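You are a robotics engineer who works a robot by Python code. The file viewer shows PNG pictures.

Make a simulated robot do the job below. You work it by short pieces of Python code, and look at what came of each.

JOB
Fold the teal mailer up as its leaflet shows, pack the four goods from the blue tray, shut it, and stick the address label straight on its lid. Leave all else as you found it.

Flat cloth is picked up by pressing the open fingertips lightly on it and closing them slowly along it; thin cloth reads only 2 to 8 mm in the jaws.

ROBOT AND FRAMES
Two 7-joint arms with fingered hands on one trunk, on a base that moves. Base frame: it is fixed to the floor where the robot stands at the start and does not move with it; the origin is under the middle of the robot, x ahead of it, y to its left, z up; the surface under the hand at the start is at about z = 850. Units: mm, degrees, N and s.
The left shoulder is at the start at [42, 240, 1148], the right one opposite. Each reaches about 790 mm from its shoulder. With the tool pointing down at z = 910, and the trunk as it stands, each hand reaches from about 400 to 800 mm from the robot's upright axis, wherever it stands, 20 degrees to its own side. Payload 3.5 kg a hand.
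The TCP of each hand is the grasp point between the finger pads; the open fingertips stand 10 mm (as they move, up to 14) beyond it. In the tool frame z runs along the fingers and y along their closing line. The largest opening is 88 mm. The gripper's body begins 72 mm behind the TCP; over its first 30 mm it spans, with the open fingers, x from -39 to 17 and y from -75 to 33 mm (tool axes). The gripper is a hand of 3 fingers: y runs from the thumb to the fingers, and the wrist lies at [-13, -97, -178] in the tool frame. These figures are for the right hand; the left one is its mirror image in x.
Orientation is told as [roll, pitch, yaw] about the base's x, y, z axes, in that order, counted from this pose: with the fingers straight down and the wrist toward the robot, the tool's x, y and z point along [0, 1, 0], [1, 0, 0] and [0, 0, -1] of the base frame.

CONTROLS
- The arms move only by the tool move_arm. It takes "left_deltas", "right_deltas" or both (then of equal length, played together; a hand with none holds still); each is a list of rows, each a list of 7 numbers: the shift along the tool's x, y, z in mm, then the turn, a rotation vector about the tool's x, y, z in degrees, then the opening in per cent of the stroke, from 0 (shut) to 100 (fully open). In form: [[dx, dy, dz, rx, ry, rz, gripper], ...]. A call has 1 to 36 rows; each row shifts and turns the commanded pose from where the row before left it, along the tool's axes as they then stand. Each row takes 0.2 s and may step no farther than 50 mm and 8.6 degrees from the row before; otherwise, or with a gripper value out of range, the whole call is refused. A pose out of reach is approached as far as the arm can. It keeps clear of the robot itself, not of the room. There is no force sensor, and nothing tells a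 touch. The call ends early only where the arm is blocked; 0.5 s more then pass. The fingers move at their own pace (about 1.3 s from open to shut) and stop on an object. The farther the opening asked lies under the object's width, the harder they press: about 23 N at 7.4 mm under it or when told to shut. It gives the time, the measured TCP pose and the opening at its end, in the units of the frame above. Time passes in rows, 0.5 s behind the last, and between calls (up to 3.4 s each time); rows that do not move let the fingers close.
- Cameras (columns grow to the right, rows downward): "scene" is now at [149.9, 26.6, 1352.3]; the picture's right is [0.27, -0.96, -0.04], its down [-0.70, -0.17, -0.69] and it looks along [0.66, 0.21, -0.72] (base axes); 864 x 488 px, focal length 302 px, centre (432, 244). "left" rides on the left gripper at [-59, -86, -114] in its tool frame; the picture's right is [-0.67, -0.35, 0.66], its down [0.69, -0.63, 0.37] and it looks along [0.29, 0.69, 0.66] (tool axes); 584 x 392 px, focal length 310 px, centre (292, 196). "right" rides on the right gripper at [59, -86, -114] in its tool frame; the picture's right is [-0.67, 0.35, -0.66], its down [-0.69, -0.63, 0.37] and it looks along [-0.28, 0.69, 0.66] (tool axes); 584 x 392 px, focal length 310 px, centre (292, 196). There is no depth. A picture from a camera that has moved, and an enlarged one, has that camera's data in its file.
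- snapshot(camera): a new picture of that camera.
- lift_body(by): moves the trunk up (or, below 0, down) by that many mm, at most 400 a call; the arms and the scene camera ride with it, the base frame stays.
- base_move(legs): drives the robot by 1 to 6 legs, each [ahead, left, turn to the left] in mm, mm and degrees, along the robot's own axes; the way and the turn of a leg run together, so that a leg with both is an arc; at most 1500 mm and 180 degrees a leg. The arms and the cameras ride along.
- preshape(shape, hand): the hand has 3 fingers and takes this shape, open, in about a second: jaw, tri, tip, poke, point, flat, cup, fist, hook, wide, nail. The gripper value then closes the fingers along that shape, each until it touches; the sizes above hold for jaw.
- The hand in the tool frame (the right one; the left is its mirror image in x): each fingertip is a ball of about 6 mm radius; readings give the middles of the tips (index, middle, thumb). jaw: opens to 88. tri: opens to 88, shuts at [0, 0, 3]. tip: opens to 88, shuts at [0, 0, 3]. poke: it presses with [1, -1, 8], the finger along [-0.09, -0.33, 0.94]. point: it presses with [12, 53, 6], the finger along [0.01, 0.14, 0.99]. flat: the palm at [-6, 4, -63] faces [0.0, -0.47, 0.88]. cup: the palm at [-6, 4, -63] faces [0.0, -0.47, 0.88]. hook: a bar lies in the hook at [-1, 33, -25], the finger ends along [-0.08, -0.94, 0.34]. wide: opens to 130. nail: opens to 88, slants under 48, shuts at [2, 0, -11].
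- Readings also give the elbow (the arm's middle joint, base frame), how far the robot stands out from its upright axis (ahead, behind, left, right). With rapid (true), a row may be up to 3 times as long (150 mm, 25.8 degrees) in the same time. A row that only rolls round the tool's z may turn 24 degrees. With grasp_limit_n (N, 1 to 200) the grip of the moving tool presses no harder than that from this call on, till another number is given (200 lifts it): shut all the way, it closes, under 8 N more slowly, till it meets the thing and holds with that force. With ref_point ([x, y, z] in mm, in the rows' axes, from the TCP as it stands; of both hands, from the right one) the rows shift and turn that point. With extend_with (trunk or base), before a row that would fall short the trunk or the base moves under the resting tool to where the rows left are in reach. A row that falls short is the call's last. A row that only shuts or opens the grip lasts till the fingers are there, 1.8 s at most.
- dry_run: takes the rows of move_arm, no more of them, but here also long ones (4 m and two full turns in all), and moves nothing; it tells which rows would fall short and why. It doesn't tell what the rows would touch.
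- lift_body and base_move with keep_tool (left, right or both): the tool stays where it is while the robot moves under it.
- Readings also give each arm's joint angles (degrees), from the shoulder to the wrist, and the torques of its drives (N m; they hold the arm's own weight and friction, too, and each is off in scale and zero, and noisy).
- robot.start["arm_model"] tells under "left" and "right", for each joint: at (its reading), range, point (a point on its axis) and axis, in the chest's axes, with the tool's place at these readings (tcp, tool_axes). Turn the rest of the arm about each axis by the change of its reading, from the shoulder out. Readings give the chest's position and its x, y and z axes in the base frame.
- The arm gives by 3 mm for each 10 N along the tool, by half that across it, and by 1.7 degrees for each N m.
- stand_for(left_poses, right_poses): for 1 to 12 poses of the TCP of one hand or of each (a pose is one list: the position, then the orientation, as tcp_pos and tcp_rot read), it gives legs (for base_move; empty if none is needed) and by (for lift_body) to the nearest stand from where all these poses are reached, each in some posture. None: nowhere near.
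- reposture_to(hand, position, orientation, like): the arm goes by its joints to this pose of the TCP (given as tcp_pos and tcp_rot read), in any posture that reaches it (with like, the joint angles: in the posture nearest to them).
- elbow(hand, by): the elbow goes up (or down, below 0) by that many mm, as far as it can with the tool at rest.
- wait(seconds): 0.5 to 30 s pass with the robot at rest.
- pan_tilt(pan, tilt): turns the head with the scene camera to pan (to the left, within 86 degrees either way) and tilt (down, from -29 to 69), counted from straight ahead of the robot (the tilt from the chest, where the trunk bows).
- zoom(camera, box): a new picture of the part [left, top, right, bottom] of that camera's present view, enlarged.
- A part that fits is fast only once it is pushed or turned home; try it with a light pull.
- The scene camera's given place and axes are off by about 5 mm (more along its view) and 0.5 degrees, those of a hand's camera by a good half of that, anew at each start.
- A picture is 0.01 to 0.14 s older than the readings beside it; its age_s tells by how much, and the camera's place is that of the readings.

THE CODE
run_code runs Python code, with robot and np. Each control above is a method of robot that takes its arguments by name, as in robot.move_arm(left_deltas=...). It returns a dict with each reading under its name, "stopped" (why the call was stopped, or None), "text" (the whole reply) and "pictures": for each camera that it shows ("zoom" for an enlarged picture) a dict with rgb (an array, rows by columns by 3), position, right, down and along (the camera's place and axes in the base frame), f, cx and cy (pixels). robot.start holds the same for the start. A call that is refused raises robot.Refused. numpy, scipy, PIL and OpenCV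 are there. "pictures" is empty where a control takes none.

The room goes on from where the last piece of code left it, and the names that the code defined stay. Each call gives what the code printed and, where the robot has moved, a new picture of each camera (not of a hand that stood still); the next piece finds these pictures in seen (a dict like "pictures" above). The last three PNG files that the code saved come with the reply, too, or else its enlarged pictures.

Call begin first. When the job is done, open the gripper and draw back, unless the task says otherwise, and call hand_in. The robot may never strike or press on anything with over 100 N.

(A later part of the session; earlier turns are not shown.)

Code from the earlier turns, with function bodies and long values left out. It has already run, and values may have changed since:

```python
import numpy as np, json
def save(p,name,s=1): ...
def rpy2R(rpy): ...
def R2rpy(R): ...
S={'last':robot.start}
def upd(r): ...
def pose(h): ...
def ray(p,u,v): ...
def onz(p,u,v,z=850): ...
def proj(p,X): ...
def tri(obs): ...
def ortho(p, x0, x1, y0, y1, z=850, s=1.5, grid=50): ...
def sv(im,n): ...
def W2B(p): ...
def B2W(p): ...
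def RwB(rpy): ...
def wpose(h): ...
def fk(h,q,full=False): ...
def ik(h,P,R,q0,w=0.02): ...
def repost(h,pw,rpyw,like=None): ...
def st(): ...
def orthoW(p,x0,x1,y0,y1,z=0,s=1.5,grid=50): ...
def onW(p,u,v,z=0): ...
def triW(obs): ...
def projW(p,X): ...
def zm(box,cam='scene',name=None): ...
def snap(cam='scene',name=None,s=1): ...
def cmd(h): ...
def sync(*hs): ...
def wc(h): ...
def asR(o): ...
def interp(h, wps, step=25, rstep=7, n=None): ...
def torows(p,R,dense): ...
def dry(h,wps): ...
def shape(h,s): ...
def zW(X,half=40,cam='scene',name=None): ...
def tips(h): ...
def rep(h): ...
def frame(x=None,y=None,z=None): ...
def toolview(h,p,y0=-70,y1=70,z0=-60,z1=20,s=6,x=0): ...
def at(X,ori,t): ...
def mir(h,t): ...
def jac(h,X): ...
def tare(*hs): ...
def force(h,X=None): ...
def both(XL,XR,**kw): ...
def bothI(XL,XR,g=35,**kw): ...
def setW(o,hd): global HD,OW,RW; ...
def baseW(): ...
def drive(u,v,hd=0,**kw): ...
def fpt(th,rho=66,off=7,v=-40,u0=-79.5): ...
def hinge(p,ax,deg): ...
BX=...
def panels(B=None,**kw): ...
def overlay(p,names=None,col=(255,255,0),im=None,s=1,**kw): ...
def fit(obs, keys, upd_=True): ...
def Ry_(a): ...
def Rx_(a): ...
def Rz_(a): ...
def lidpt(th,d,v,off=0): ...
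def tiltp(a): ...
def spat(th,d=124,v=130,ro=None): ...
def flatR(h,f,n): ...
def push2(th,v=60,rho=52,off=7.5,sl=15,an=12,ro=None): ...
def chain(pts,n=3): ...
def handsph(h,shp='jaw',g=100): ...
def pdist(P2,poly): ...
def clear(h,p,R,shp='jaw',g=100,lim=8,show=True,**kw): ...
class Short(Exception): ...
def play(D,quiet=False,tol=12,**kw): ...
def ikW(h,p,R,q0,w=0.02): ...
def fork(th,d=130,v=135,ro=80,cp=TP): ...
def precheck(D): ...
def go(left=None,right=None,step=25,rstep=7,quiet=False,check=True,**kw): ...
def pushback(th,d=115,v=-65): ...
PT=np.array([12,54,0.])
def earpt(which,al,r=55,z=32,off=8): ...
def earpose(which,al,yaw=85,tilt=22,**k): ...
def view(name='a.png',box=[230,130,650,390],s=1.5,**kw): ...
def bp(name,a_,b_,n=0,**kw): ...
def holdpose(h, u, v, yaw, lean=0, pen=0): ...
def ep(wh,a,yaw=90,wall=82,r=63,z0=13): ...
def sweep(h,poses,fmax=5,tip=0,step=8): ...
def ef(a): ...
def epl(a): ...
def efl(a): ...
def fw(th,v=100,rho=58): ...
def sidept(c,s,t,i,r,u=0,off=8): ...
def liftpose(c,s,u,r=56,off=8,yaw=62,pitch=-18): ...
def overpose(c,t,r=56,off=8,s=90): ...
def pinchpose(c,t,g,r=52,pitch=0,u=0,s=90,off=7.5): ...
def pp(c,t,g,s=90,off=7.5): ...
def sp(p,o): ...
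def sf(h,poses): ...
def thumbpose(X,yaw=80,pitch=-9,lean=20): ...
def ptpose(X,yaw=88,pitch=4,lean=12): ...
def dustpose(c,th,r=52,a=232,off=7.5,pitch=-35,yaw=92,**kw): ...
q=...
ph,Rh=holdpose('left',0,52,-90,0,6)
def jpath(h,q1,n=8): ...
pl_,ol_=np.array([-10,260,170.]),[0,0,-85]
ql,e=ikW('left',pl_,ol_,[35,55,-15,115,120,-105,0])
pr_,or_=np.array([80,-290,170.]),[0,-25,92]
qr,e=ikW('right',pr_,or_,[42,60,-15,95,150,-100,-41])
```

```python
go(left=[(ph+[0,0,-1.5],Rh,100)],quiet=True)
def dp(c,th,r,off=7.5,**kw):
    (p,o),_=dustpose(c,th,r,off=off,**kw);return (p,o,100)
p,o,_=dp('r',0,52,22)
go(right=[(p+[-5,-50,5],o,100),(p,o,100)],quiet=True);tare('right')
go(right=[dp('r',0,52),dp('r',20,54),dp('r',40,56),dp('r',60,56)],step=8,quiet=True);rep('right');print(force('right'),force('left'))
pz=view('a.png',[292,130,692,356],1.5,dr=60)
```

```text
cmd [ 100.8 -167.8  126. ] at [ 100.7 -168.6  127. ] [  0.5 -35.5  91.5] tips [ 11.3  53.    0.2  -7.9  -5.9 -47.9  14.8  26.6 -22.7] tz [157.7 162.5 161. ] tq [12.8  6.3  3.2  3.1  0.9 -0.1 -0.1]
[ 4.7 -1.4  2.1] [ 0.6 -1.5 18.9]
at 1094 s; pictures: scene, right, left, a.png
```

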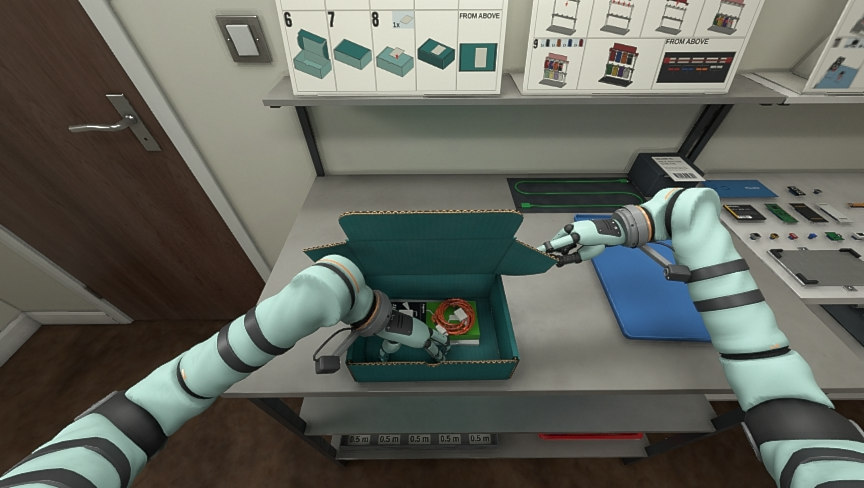

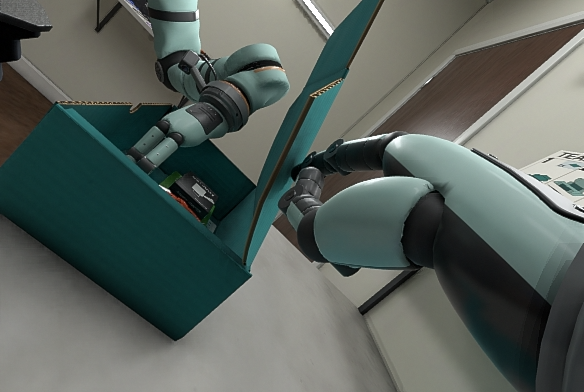

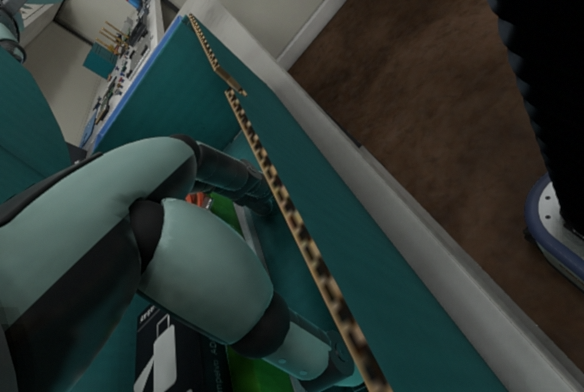

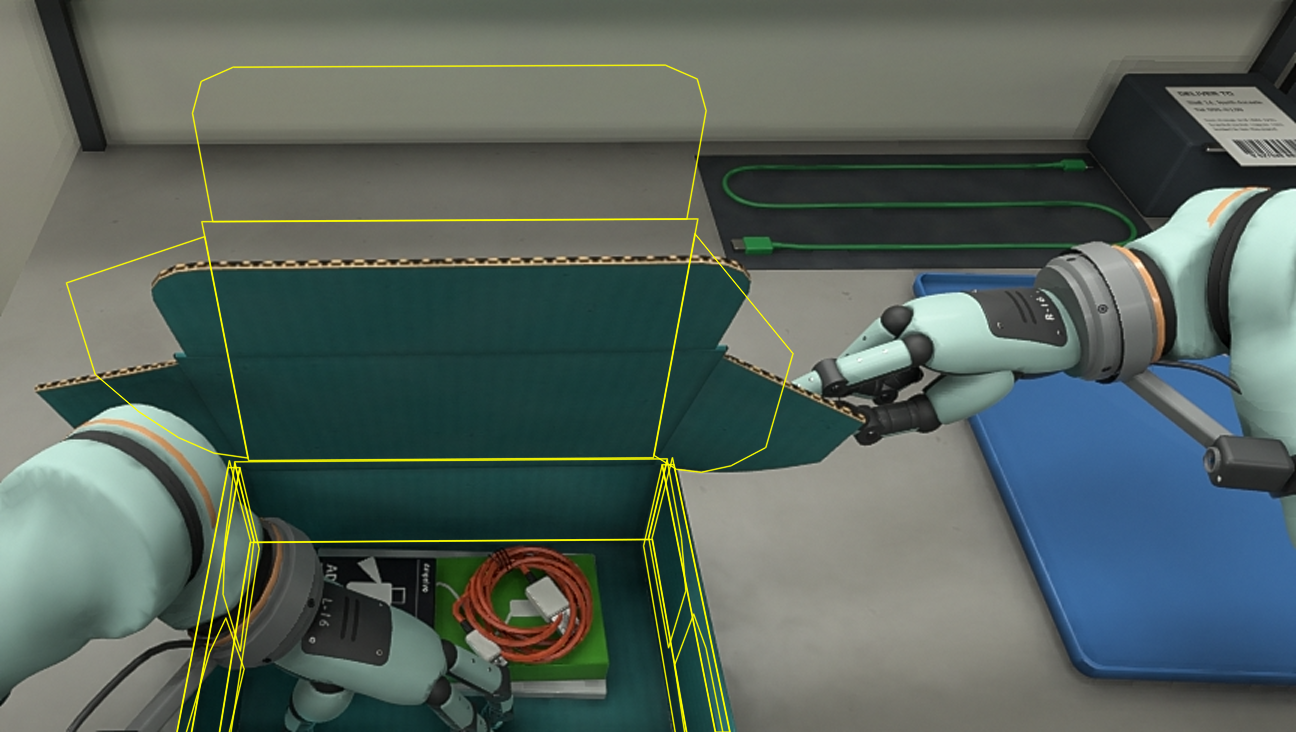

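```python
fit([(pz,'lid',313,113,176/1.5,355/1.5),(pz,'lid',313,-113,727/1.5,347/1.5),(pz,'dr',282,-181.5,862/1.5,419/1.5),(pz,'dl',282,181.5,36/1.5,388/1.5)],['lid','dr','dl'],upd_=False)
print(tips('right'))
go(right=[dp('r',40,56),dp('r',20,54),dp('r',0,52,22)],step=12,quiet=True)
pz=view('a.png',[292,130,692,356],1.5)
```

```text
{'lid': 23.3, 'dr': 17.1, 'dl': 2.8} res mm [ 0.  -1.1 -0.7  1.1  0.4  0.1  0.8  0.1]
[[  88.3 -125.7  157.7]
 [ 109.9 -200.9  162.5]
 [  85.9 -160.6  161. ]]
at 1099 s; pictures: scene, right, a.png
```

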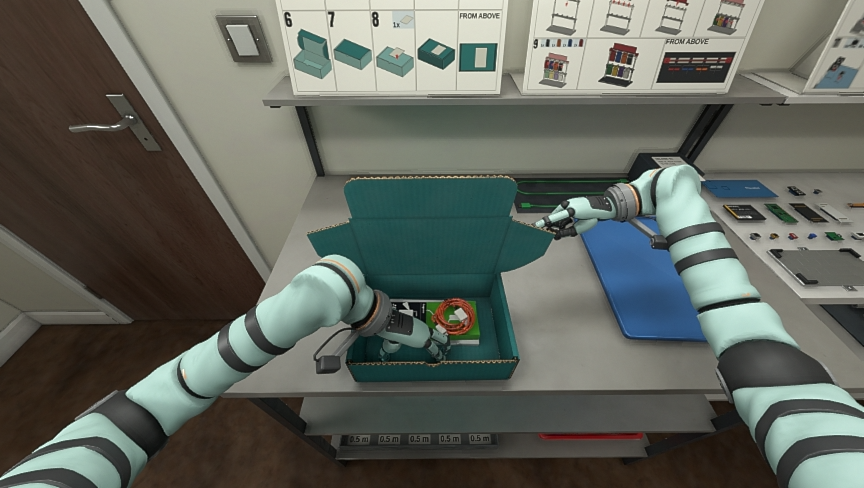

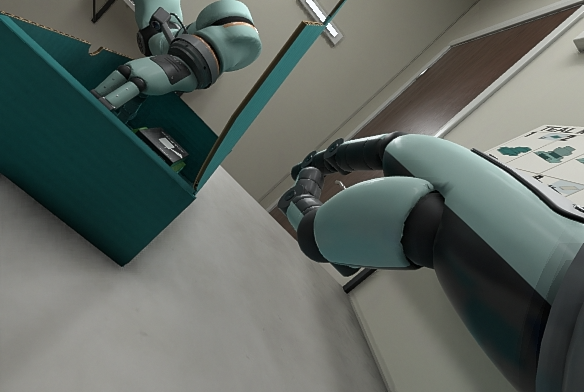

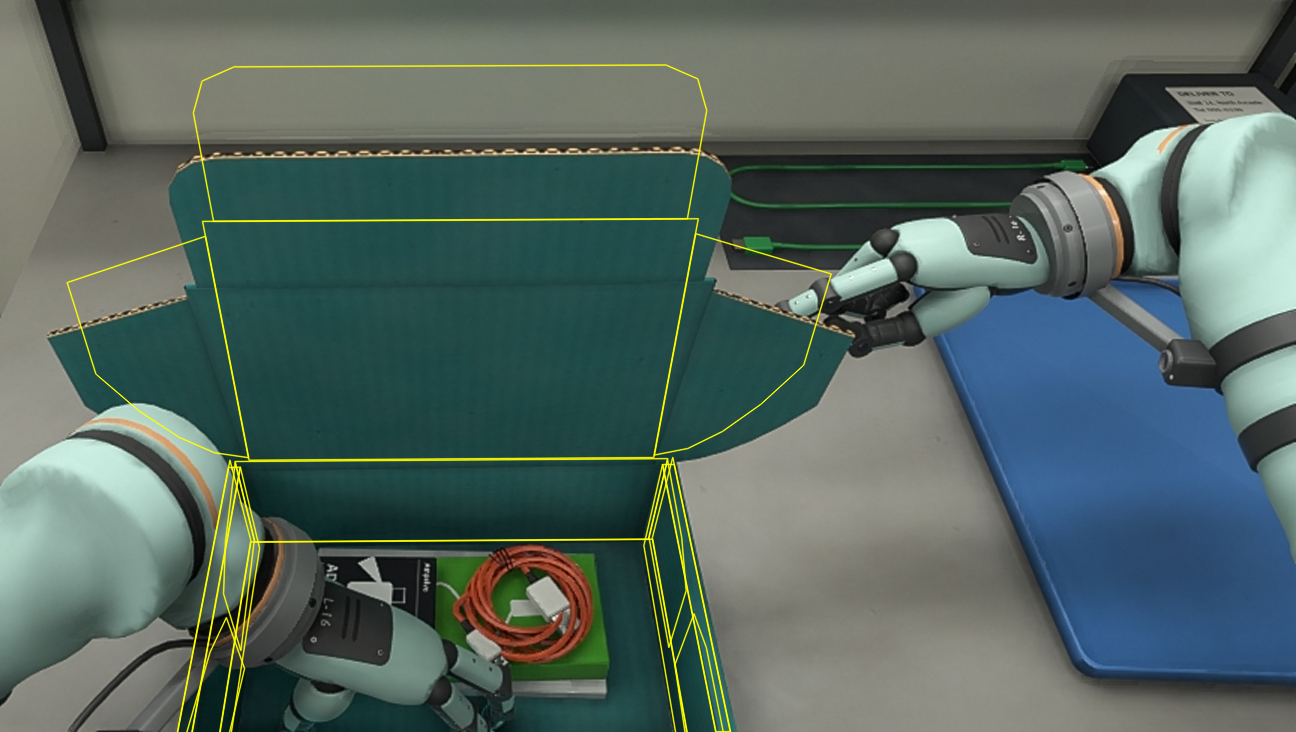

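```python
fit([(pz,'lid',313,113,187/1.5,286/1.5),(pz,'lid',313,-113,717/1.5,280/1.5),(pz,'dr',282,-181.5,854/1.5,335/1.5),(pz,'dl',282,181.5,48/1.5,336/1.5)],['lid','dr','dl'])
sv(overlay(pz,s=1.5),'a.png')
```

```text
{'lid': 11.0, 'dr': 5.2, 'dl': 3.4} res mm [-0.2 -0.6 -0.7  0.8 -0.3  0.1  0.3  0.1]
at 1099 s; pictures: a.png
```

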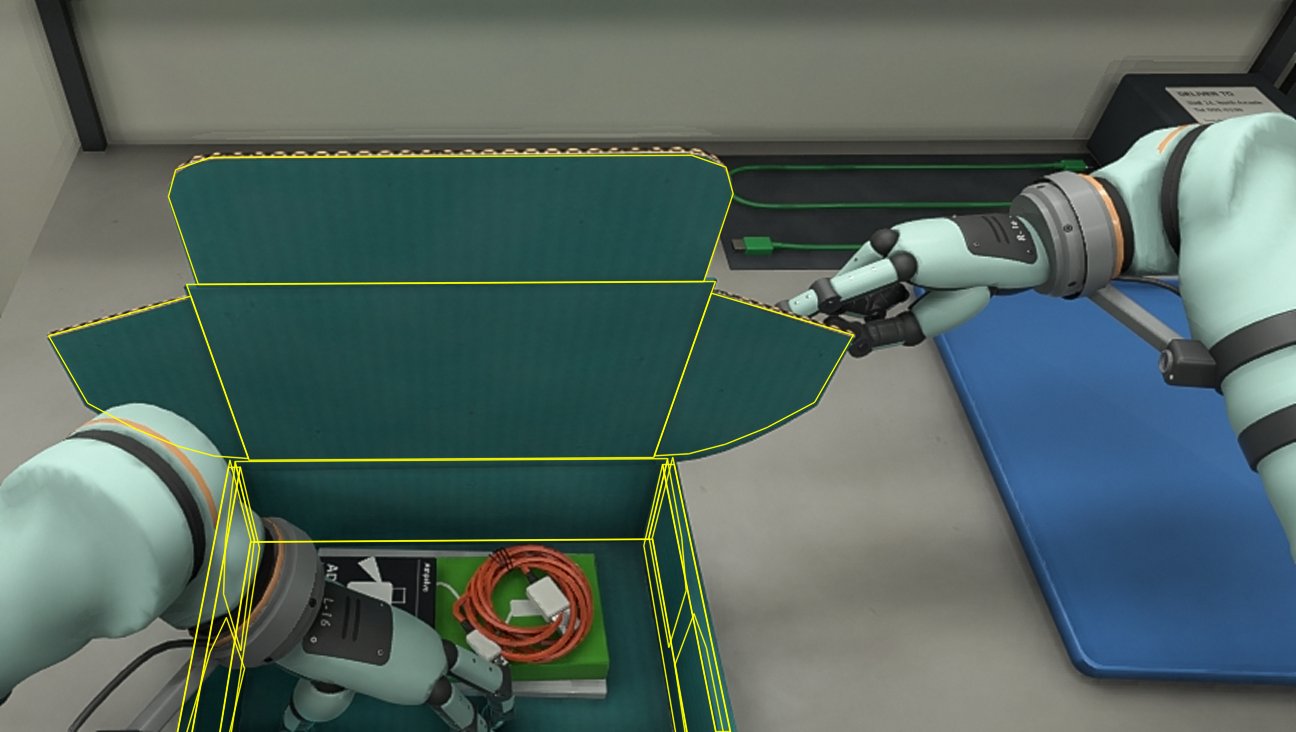

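```python
def lidpush(c,l,a=285,b=80,off=7.5,o=None):
    h='left' if c=='l' else 'right';sg=1 if c=='l' else -1
    o=o or [0,-30,-sg*55]
    return (at(bp('lid',a,sg*b,off,lid=l),o,mir(h,PT)),o,100)
for l,off in [(11,25),(11,7.5),(-8,7.5),(-24,7.5)]:
    w=lidpush('r',l,off=off);print(w[0],end=' ');clear('right',w[0],w[1],'point',100,10,lid=l)
p,o,_=dp('r',0,52,22,lid=-4.5)
w0=lidpush('r',11,off=28)
go(right=[(p+[-5,-65,5],o,100),([50,-245,150],[0,-32,75],100),(w0[0]+[0,-60,0],w0[1],100),w0],quiet=True)
go(right=[lidpush('r',l) for l in (11,-8,-24)]+[lidpush('r',-4,off=25)],step=12,quiet=True)
pz=view('a.png',[292,130,692,356],1.5,lid=-7)
```

```text
[  61.1 -101.7  172.7] {}
[  78.3 -101.7  175.8] {'index-lid': 0, 'index-tuck': 9, 'middle-dr': 5}
[ 120.2 -101.7  178.6] {'index-lid': 0, 'middle-dr': 7}
[ 154.6 -101.7  170.3] {'index-lid': 1, 'middle-dr': 7}
at 1109 s; pictures: scene, right, a.png
```

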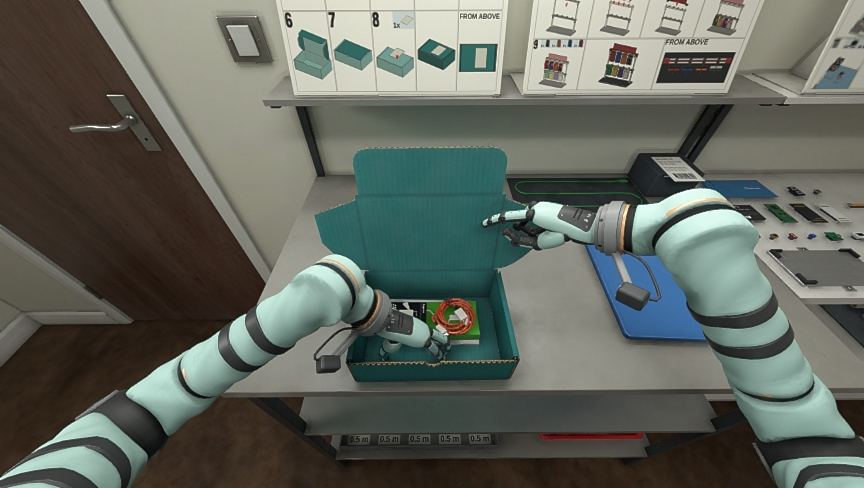

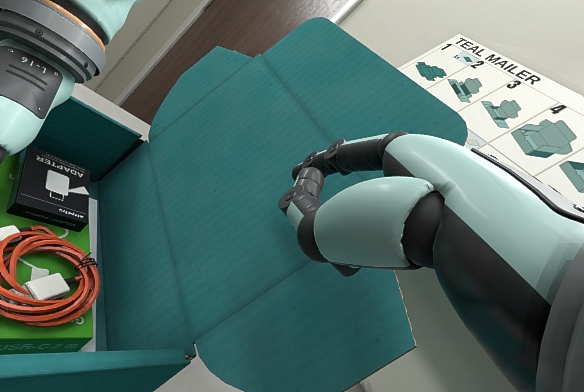

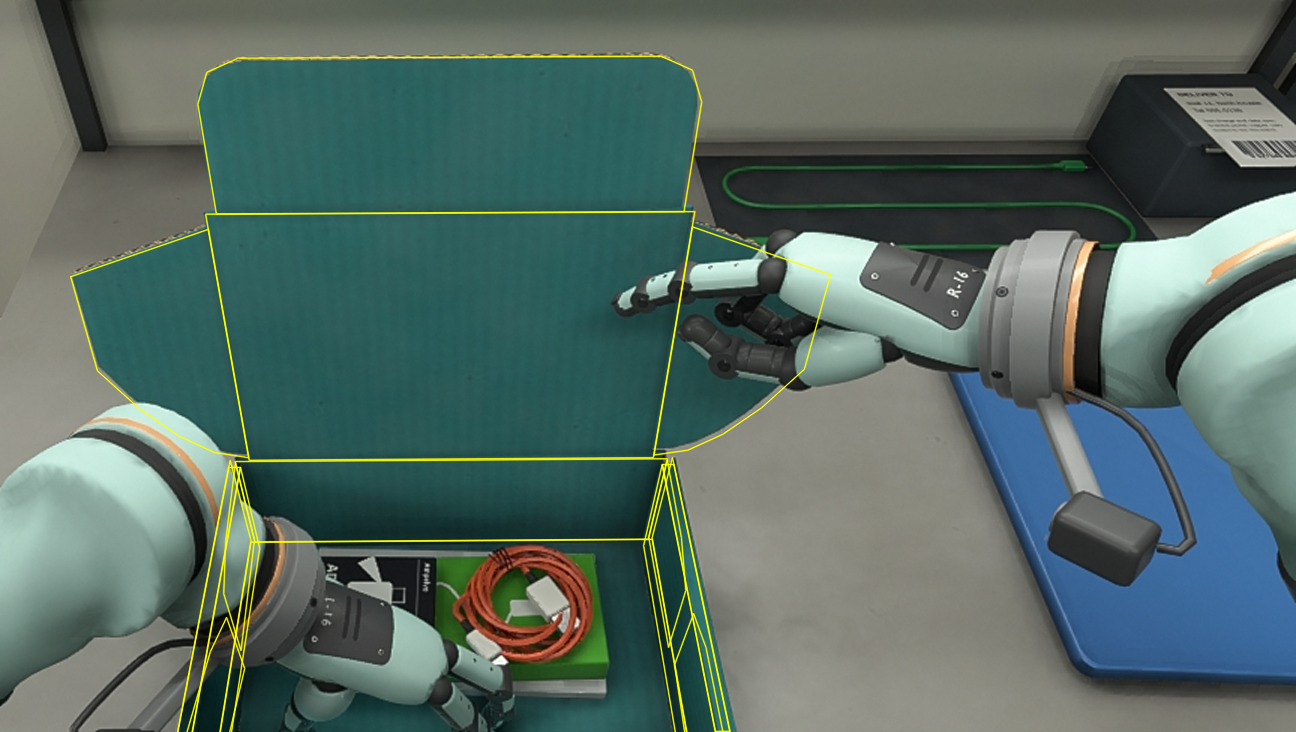

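```python
BX.update(lid=-7.5,dr=0,dl=3)
DP=[(0,48,-7.5),(15,49,-1),(30,49,2),(45,49,2),(60,48,0),(75,47,-3),(90,46,-6),(105,44,-9),(120,43,-12),(130,42,-13),(138,41,-14)]
def dq(c,i,off=7.5):
    th,r,l=DP[i];return dp(c,th,r,off,a=212,lid=l)
for i in range(len(DP)):
    w=dq('r',i);print(DP[i],w[0],end=' ');clear('right',w[0],w[1],'point',100,10,dr=DP[i][0],lid=DP[i][2])
p,o,_=dq('r',0,22)
pc,Rc=wc('right')
go(right=[(pc+[-25,-70,-5],Rc,100),([90,-235,130],[0,-33,75],100),(p+[-5,-50,5],o,100),(p,o,100)],quiet=True);tare('right')
go(right=[dq('r',i) for i in range(0,5)],step=8,quiet=True);rep('right');print(force('right'),force('left'))
pz=view('a.png',[292,130,692,356],1.5,dr=60,lid=0)
```

```text
(0, 48, -7.5) [ 153.7 -181.3  100.3] {'thumb-dr': 9, 'index-dr': 0}
(15, 49, -1) [ 134.7 -182.6  102.2] {'index-dr': 0}
(30, 49, 2) [ 119.4 -179.5  101.7] {'index-dr': 0}
(45, 49, 2) [ 108.  -173.2  101.5] {'index-dr': 0}
(60, 48, 0) [ 101.4 -163.8  102.7] {'index-dr': 0}
(75, 47, -3) [  98.7 -152.7  104.9] {'index-dr': 0}
(90, 46, -6) [  99.2 -140.8  107.2] {'index-dr': 0}
(105, 44, -9) [ 103.9 -129.1  108.9] {'index-dr': 1}
(120, 43, -12) [ 110.5 -118.3  109.9] {'index-dr': 0}
(130, 42, -13) [ 115.5 -112.   109.4] {'index-dr': 0}
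(138, 41, -14) [ 120.4 -107.8  108.7] {'index-dr': 1}
cmd [ 101.4 -163.8  102.7] at [ 101.4 -163.2  103.1] [  0.5 -35.2  91.5] tips [ 12.4  51.8   1.7  -7.9  -5.9 -47.9  14.8  26.6 -22.7] tz [131.7 138.8 137.1] tq [13.2  6.5  4.   3.4  1.3  0.7 -0. ]
[ 1.9 -2.5 -1.4] [ 0.8 -0.9 18.5]
at 1118 s; pictures: scene, right, a.png
```

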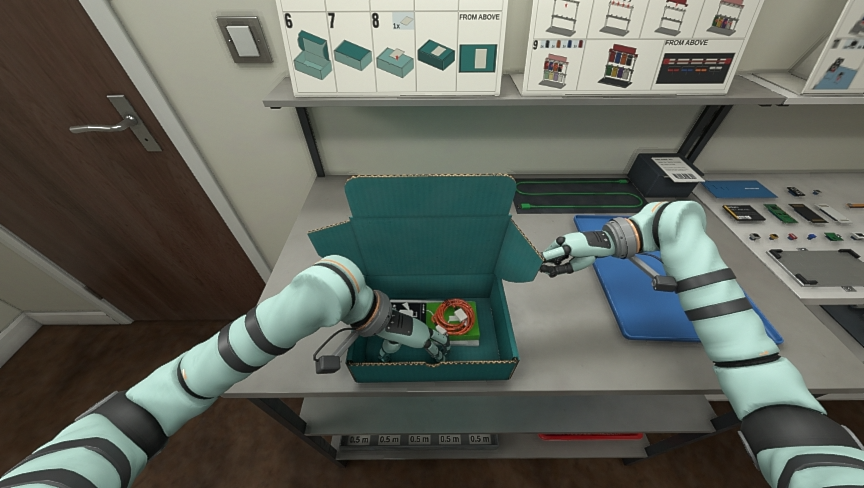

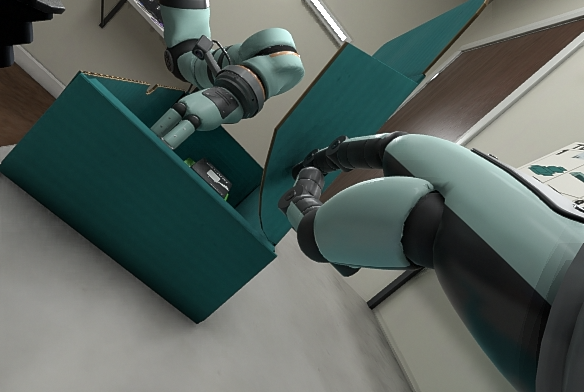

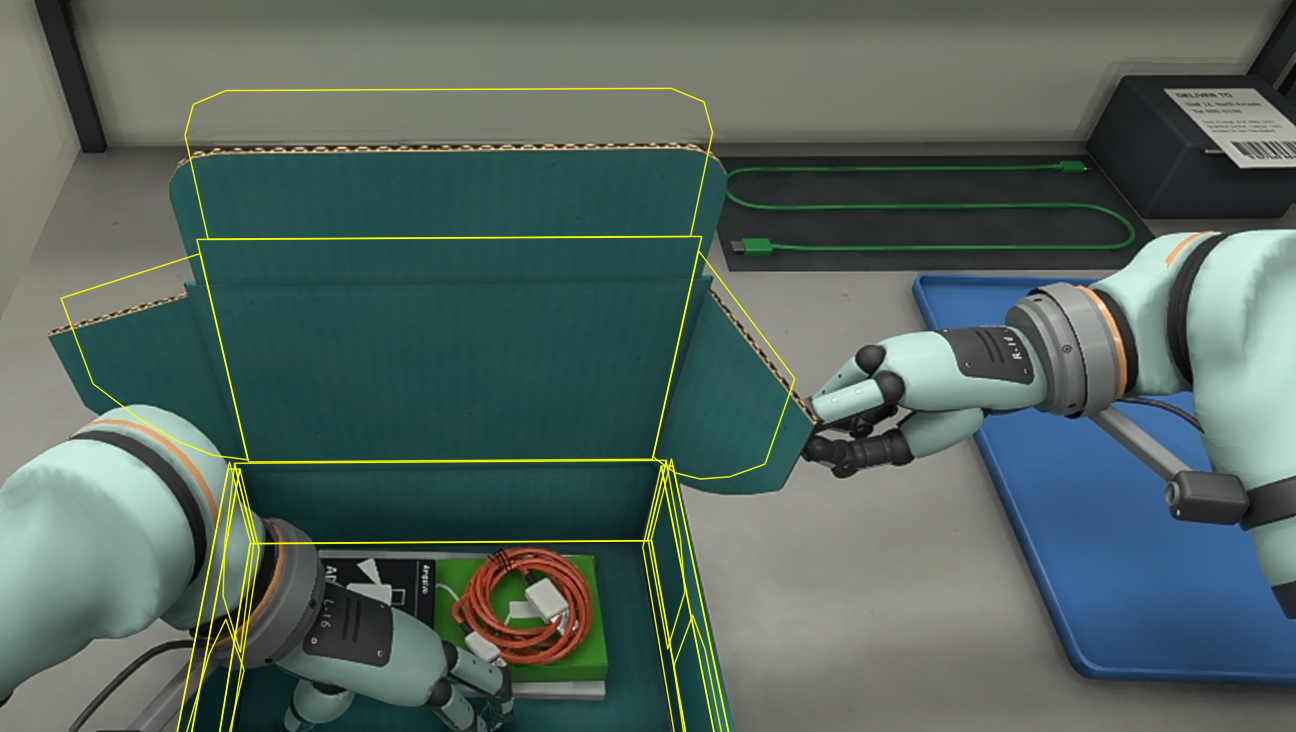

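```python
go(right=[dq('r',i) for i in range(5,9)],step=8,quiet=True);rep('right');print(force('right'),force('left'))
pz=view('a.png',[292,130,692,356],1.5,dr=120,lid=-3)
```

```text
cmd [ 110.5 -118.3  109.9] at [ 110.3 -118.7  110.2] [  0.2 -35.3  92.1] tips [ 12.   53.1  -3.8  -7.9  -5.9 -47.9  14.8  26.6 -22.7] tz [144.  145.9 144.1] tq [14.9  5.5  4.5  3.2  0.8  0.9 -0.1]
[-2.2 -3.6 -0.5] [ 0.6  0.5 19. ]
at 1123 s; pictures: scene, right, a.png
```

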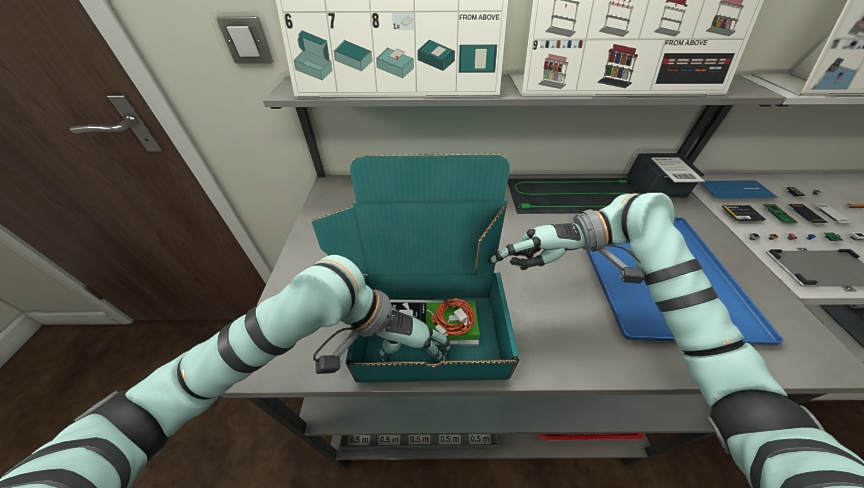

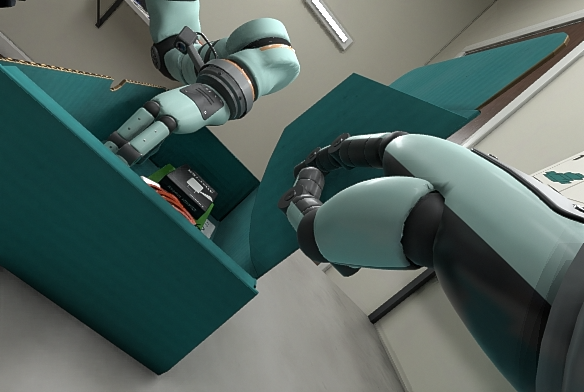

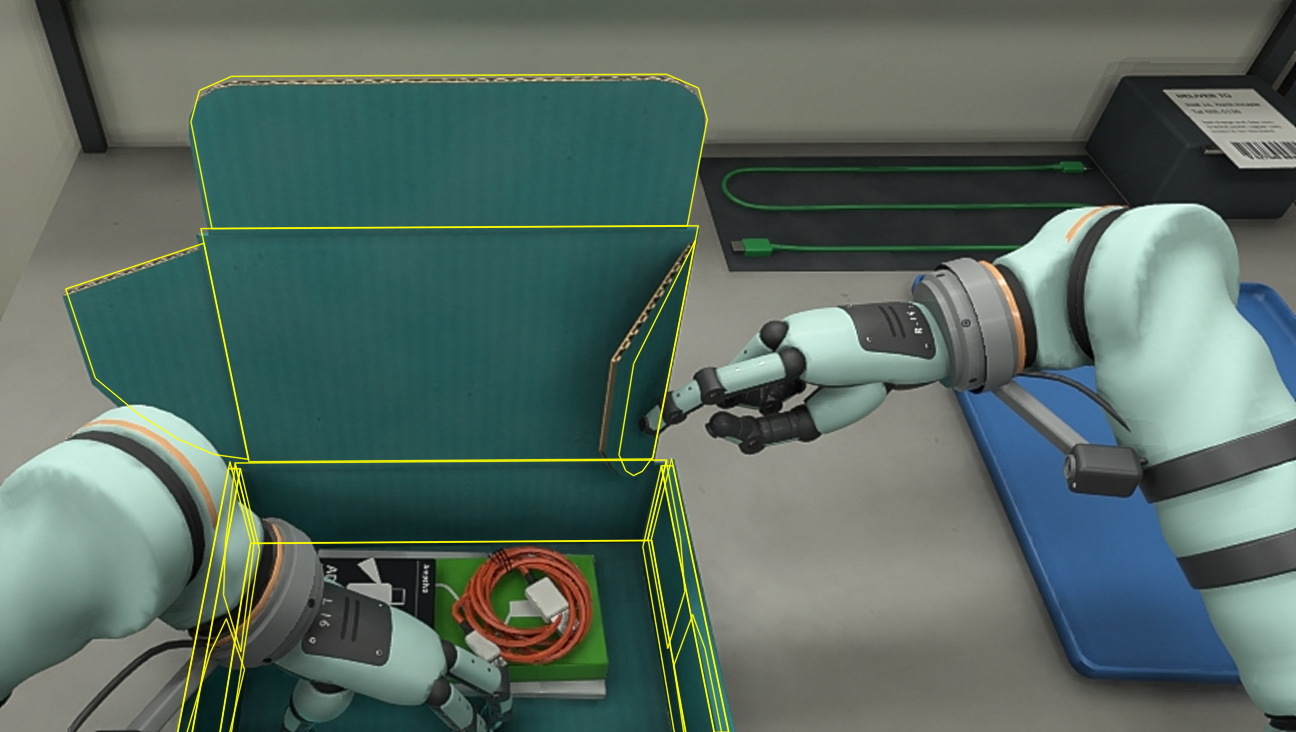

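```python
fit([(pz,'lid',313,113,201/1.5,230/1.5),(pz,'dr',282,-181.5,613/1.5,361/1.5),(pz,'dr',225,-181.5,602/1.5,451/1.5)],['lid','dr'],upd_=False)
p,R=wc('right')
go(right=[(p+[-5,-75,0],R,100)],step=12,quiet=True)
pz=view('a.png',[292,130,692,356],1.5,dr=90,lid=-3)
```

```text
{'lid': -80.3, 'dr': -95.9} res mm [ 36.2  12.1  -5.   -3.9   5.4 -15.3]
at 1127 s; pictures: scene, right, a.png
```

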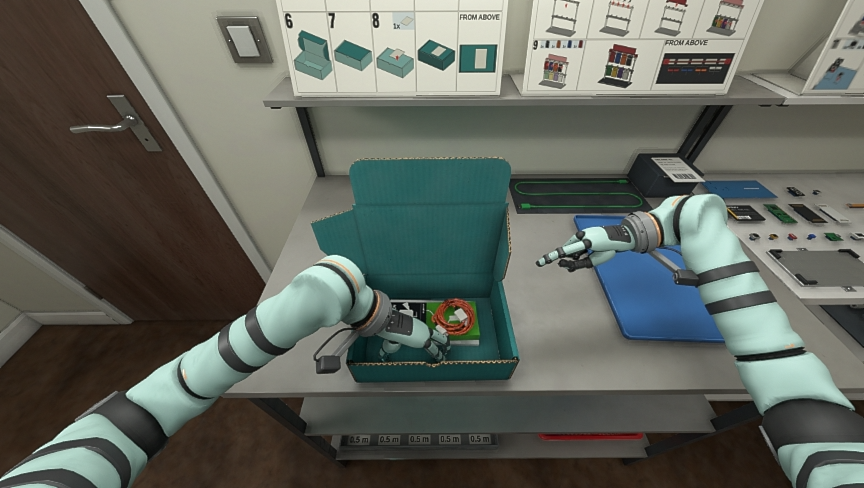

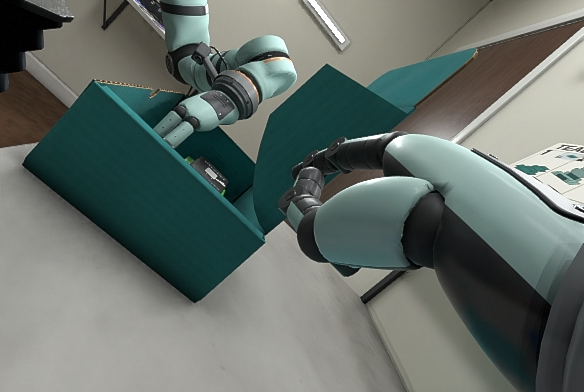

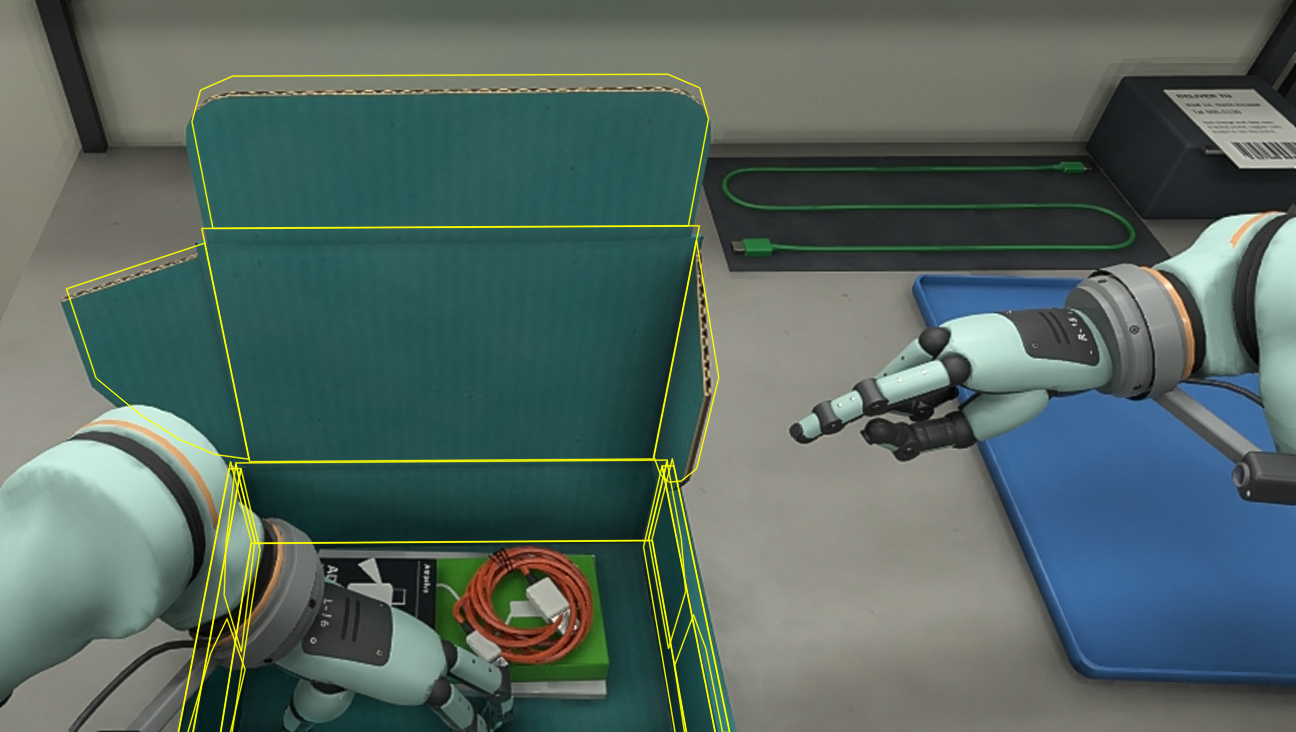

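```python
BX.update(lid=-0.5,dr=93)
fit([(pz,'lid',313,113,199/1.5,239/1.5),(pz,'dr',282,-181.5,709/1.5,396/1.5),(pz,'dr',225,-181.5,686/1.5,483/1.5)],['lid','dr'])
phr,Rhr=holdpose('right',-6,35,80,0,7)
clear('right',phr,Rhr,'jaw',100,15,lid=12)
clear('right',phr+[-15,0,115],Rhr,'jaw',100,25)
pl,Rl=wc('left')
go(left=[(pl+[0,0,15],Rl,100),(pl+[0,0,125],Rl,100),([10,250,160],[0,-10,-88],100),([70,320,165],[0,-25,-88],100)],right=[([60,-230,150],[0,-20,88],100),([0,-200,160],[0,0,80],100)],quiet=True)
shape('right','jaw');shape('left','point')
go(right=[(phr+[-20,-60,135],Rhr,100),(phr+[-15,0,120],Rhr,100),(phr+[0,0,60],Rhr,100),(phr+[0,0,15],Rhr,100)],quiet=True);tare('right')
go(right=[(phr,Rhr,100)],quiet=True);rep('right');print(force('right'));st()
```

```text
{'lid': 0.4, 'dr': 94.1} res mm [-0.4  0.7 -0.   0.2  0.1 -1.1]
{'thumb-floor': -6, 'index-floor': -6, 'middle-floor': -6, 'thumb-f': 14, 'palm-f': 14, 'wrist-dr': 5, 'thumb-TABLE': -4, 'index-TABLE': -4, 'middle-TABLE': -4}
{}
cmd [-6.  35.   4.6] at [-7. 35. 10.] [ 0.  -1.5 79.8] tips [  5.3  50.1   2.1  -9.5  50.    2.3  -1.2 -49.9   1.4] tz [9.2 9.  7.3] tq [ 6.7  3.3  1.6  0.3 -0.  -0.7 -0.1]
[ 0.6 -0.8 12.7]
left W [ 68.3 321.1 166.3] [  0.  -25.3 -88. ] w 80.7 point q [  30.   60.    3.   94.  157. -110.  -26.] elb [-190.  516.  177.]
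right W [-7. 35. 10.] [ 0.  -1.5 79.8] w 79.6 jaw q [ 43.  30. -45. 119.  82. -89.  19.] elb [-117. -318.   92.]
t 1142.6 stopped None chest [-359.4   26.3  302.9]
at 1143 s; pictures: scene, right, left
```

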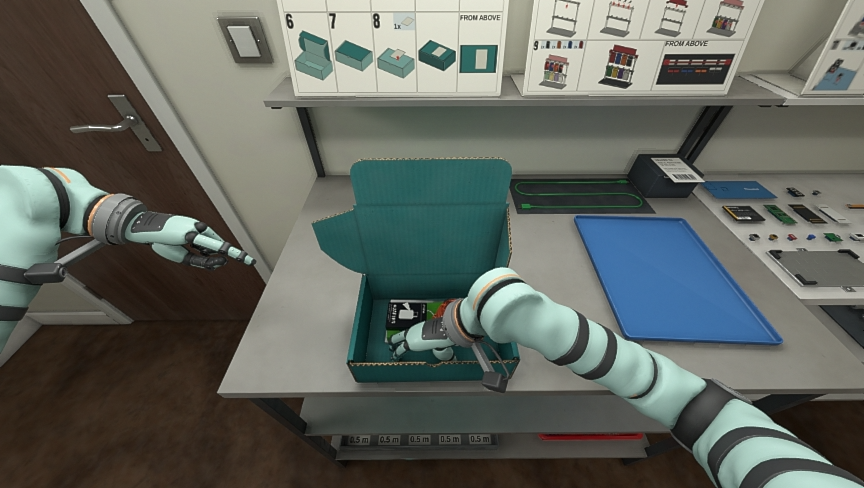

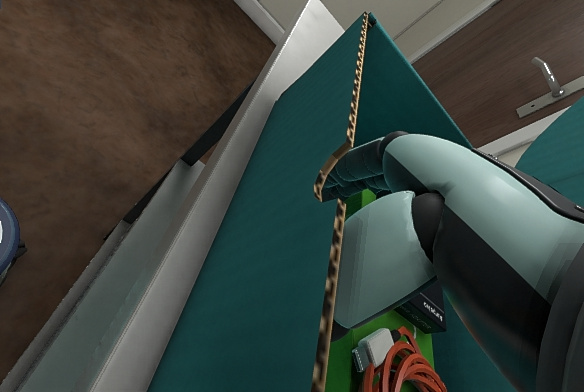

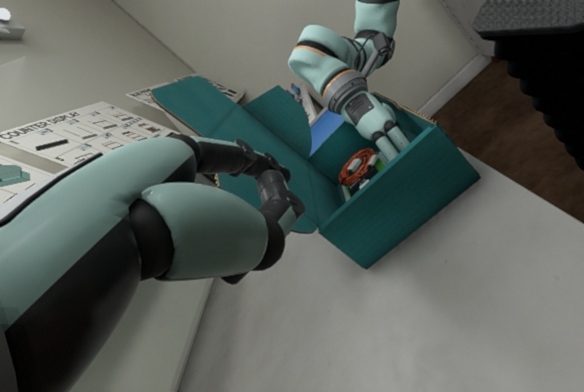

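```python
go(right=[(phr+[0,0,-1],Rhr,100)],quiet=True)
w0=lidpush('l',0,off=28)
go(left=[([50,290,160],[0,-32,-72],100),(w0[0]+[0,60,0],w0[1],100),w0],quiet=True)
go(left=[lidpush('l',l) for l in (0,-12,-24)]+[lidpush('l',-4,off=25)],step=12,quiet=True)
pz=view('a.png',[232,130,632,390],1.5,lid=-7.5)
```

```text
at 1153 s; pictures: scene, right, left, a.png
```

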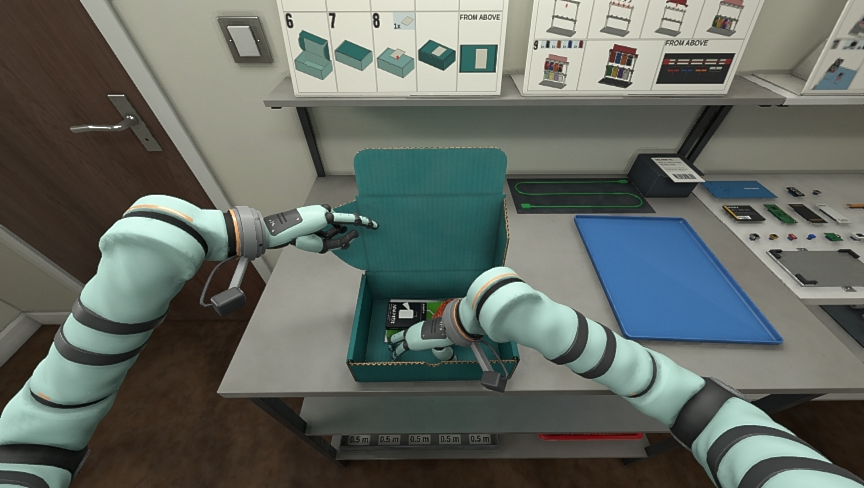

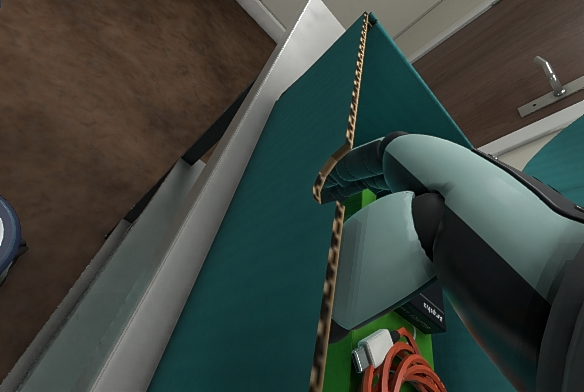

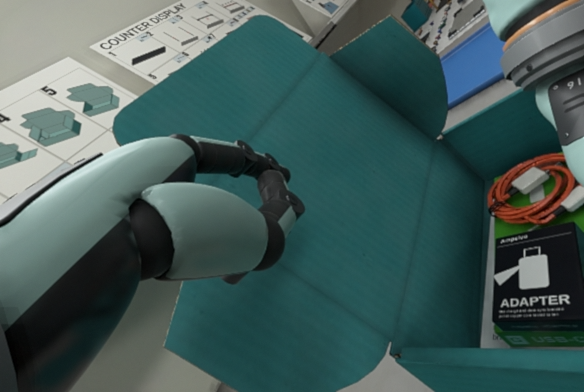

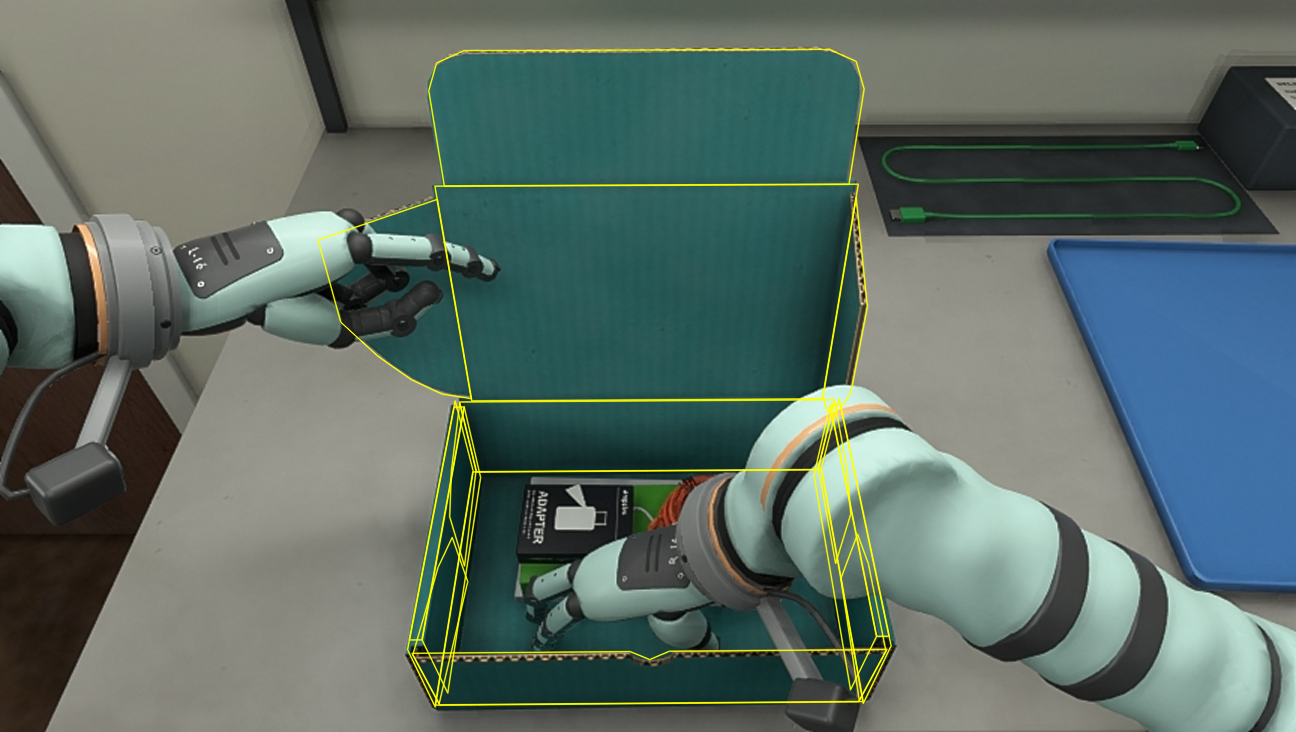

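```python
BX.update(lid=-7.5,dl=0)
p,o,_=dq('l',0,22)
pc,Rc=wc('left')
go(left=[(pc+[-25,70,-5],Rc,100),([90,282,130],[0,-33,-75],100),(p+[-5,50,5],o,100),(p,o,100)],quiet=True);tare('left')
go(left=[dq('l',i) for i in range(0,5)],step=8,quiet=True);print(force('left'),force('right'))
pz=view('a.png',[172,130,572,356],1.2,dl=53,lid=10)
```

```text
[ 3.3  1.8 -1.1] [-0.7 -0.5 16.9]
at 1162 s; pictures: scene, left, a.png
```

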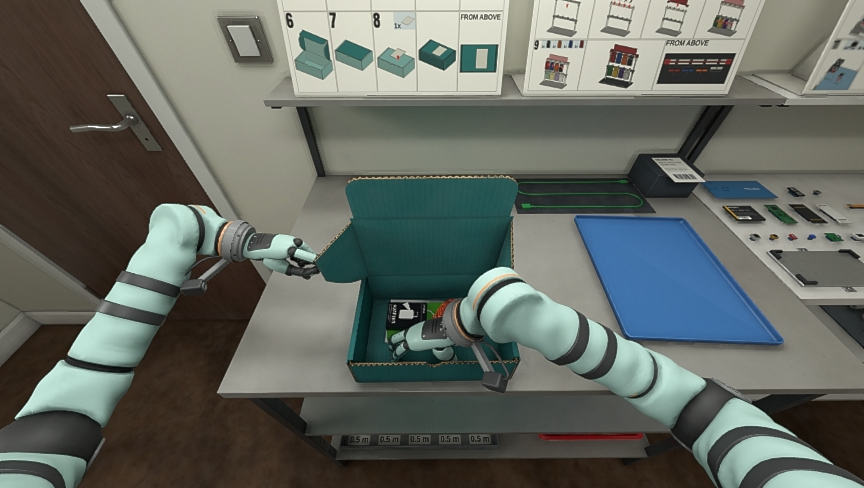

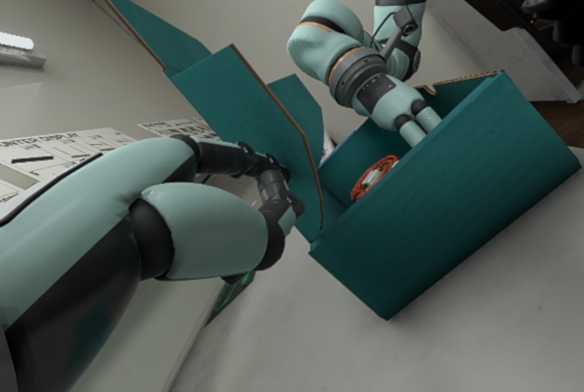

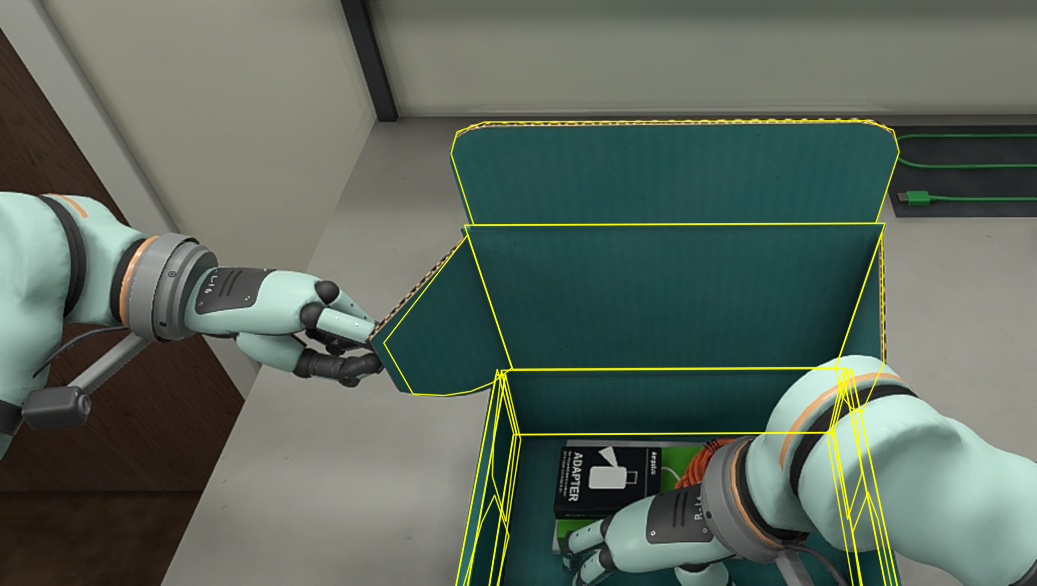

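```python
go(left=[dq('l',i) for i in range(5,9)],step=8,quiet=True);print(force('left'),force('right'))
pz=view('b.png',[172,130,572,356],1.2,dl=130,lid=-3)
p,R=wc('left')
go(left=[(p+[-5,75,0],R,100)],step=12,quiet=True)
pz=view('a.png',[172,130,572,356],1.5,dl=90,lid=0)
```

```text
[-3.8  5.1 -0.8] [ 0.9 -1.2 16.3]
at 1170 s; pictures: scene, left, b.png, a.png
```

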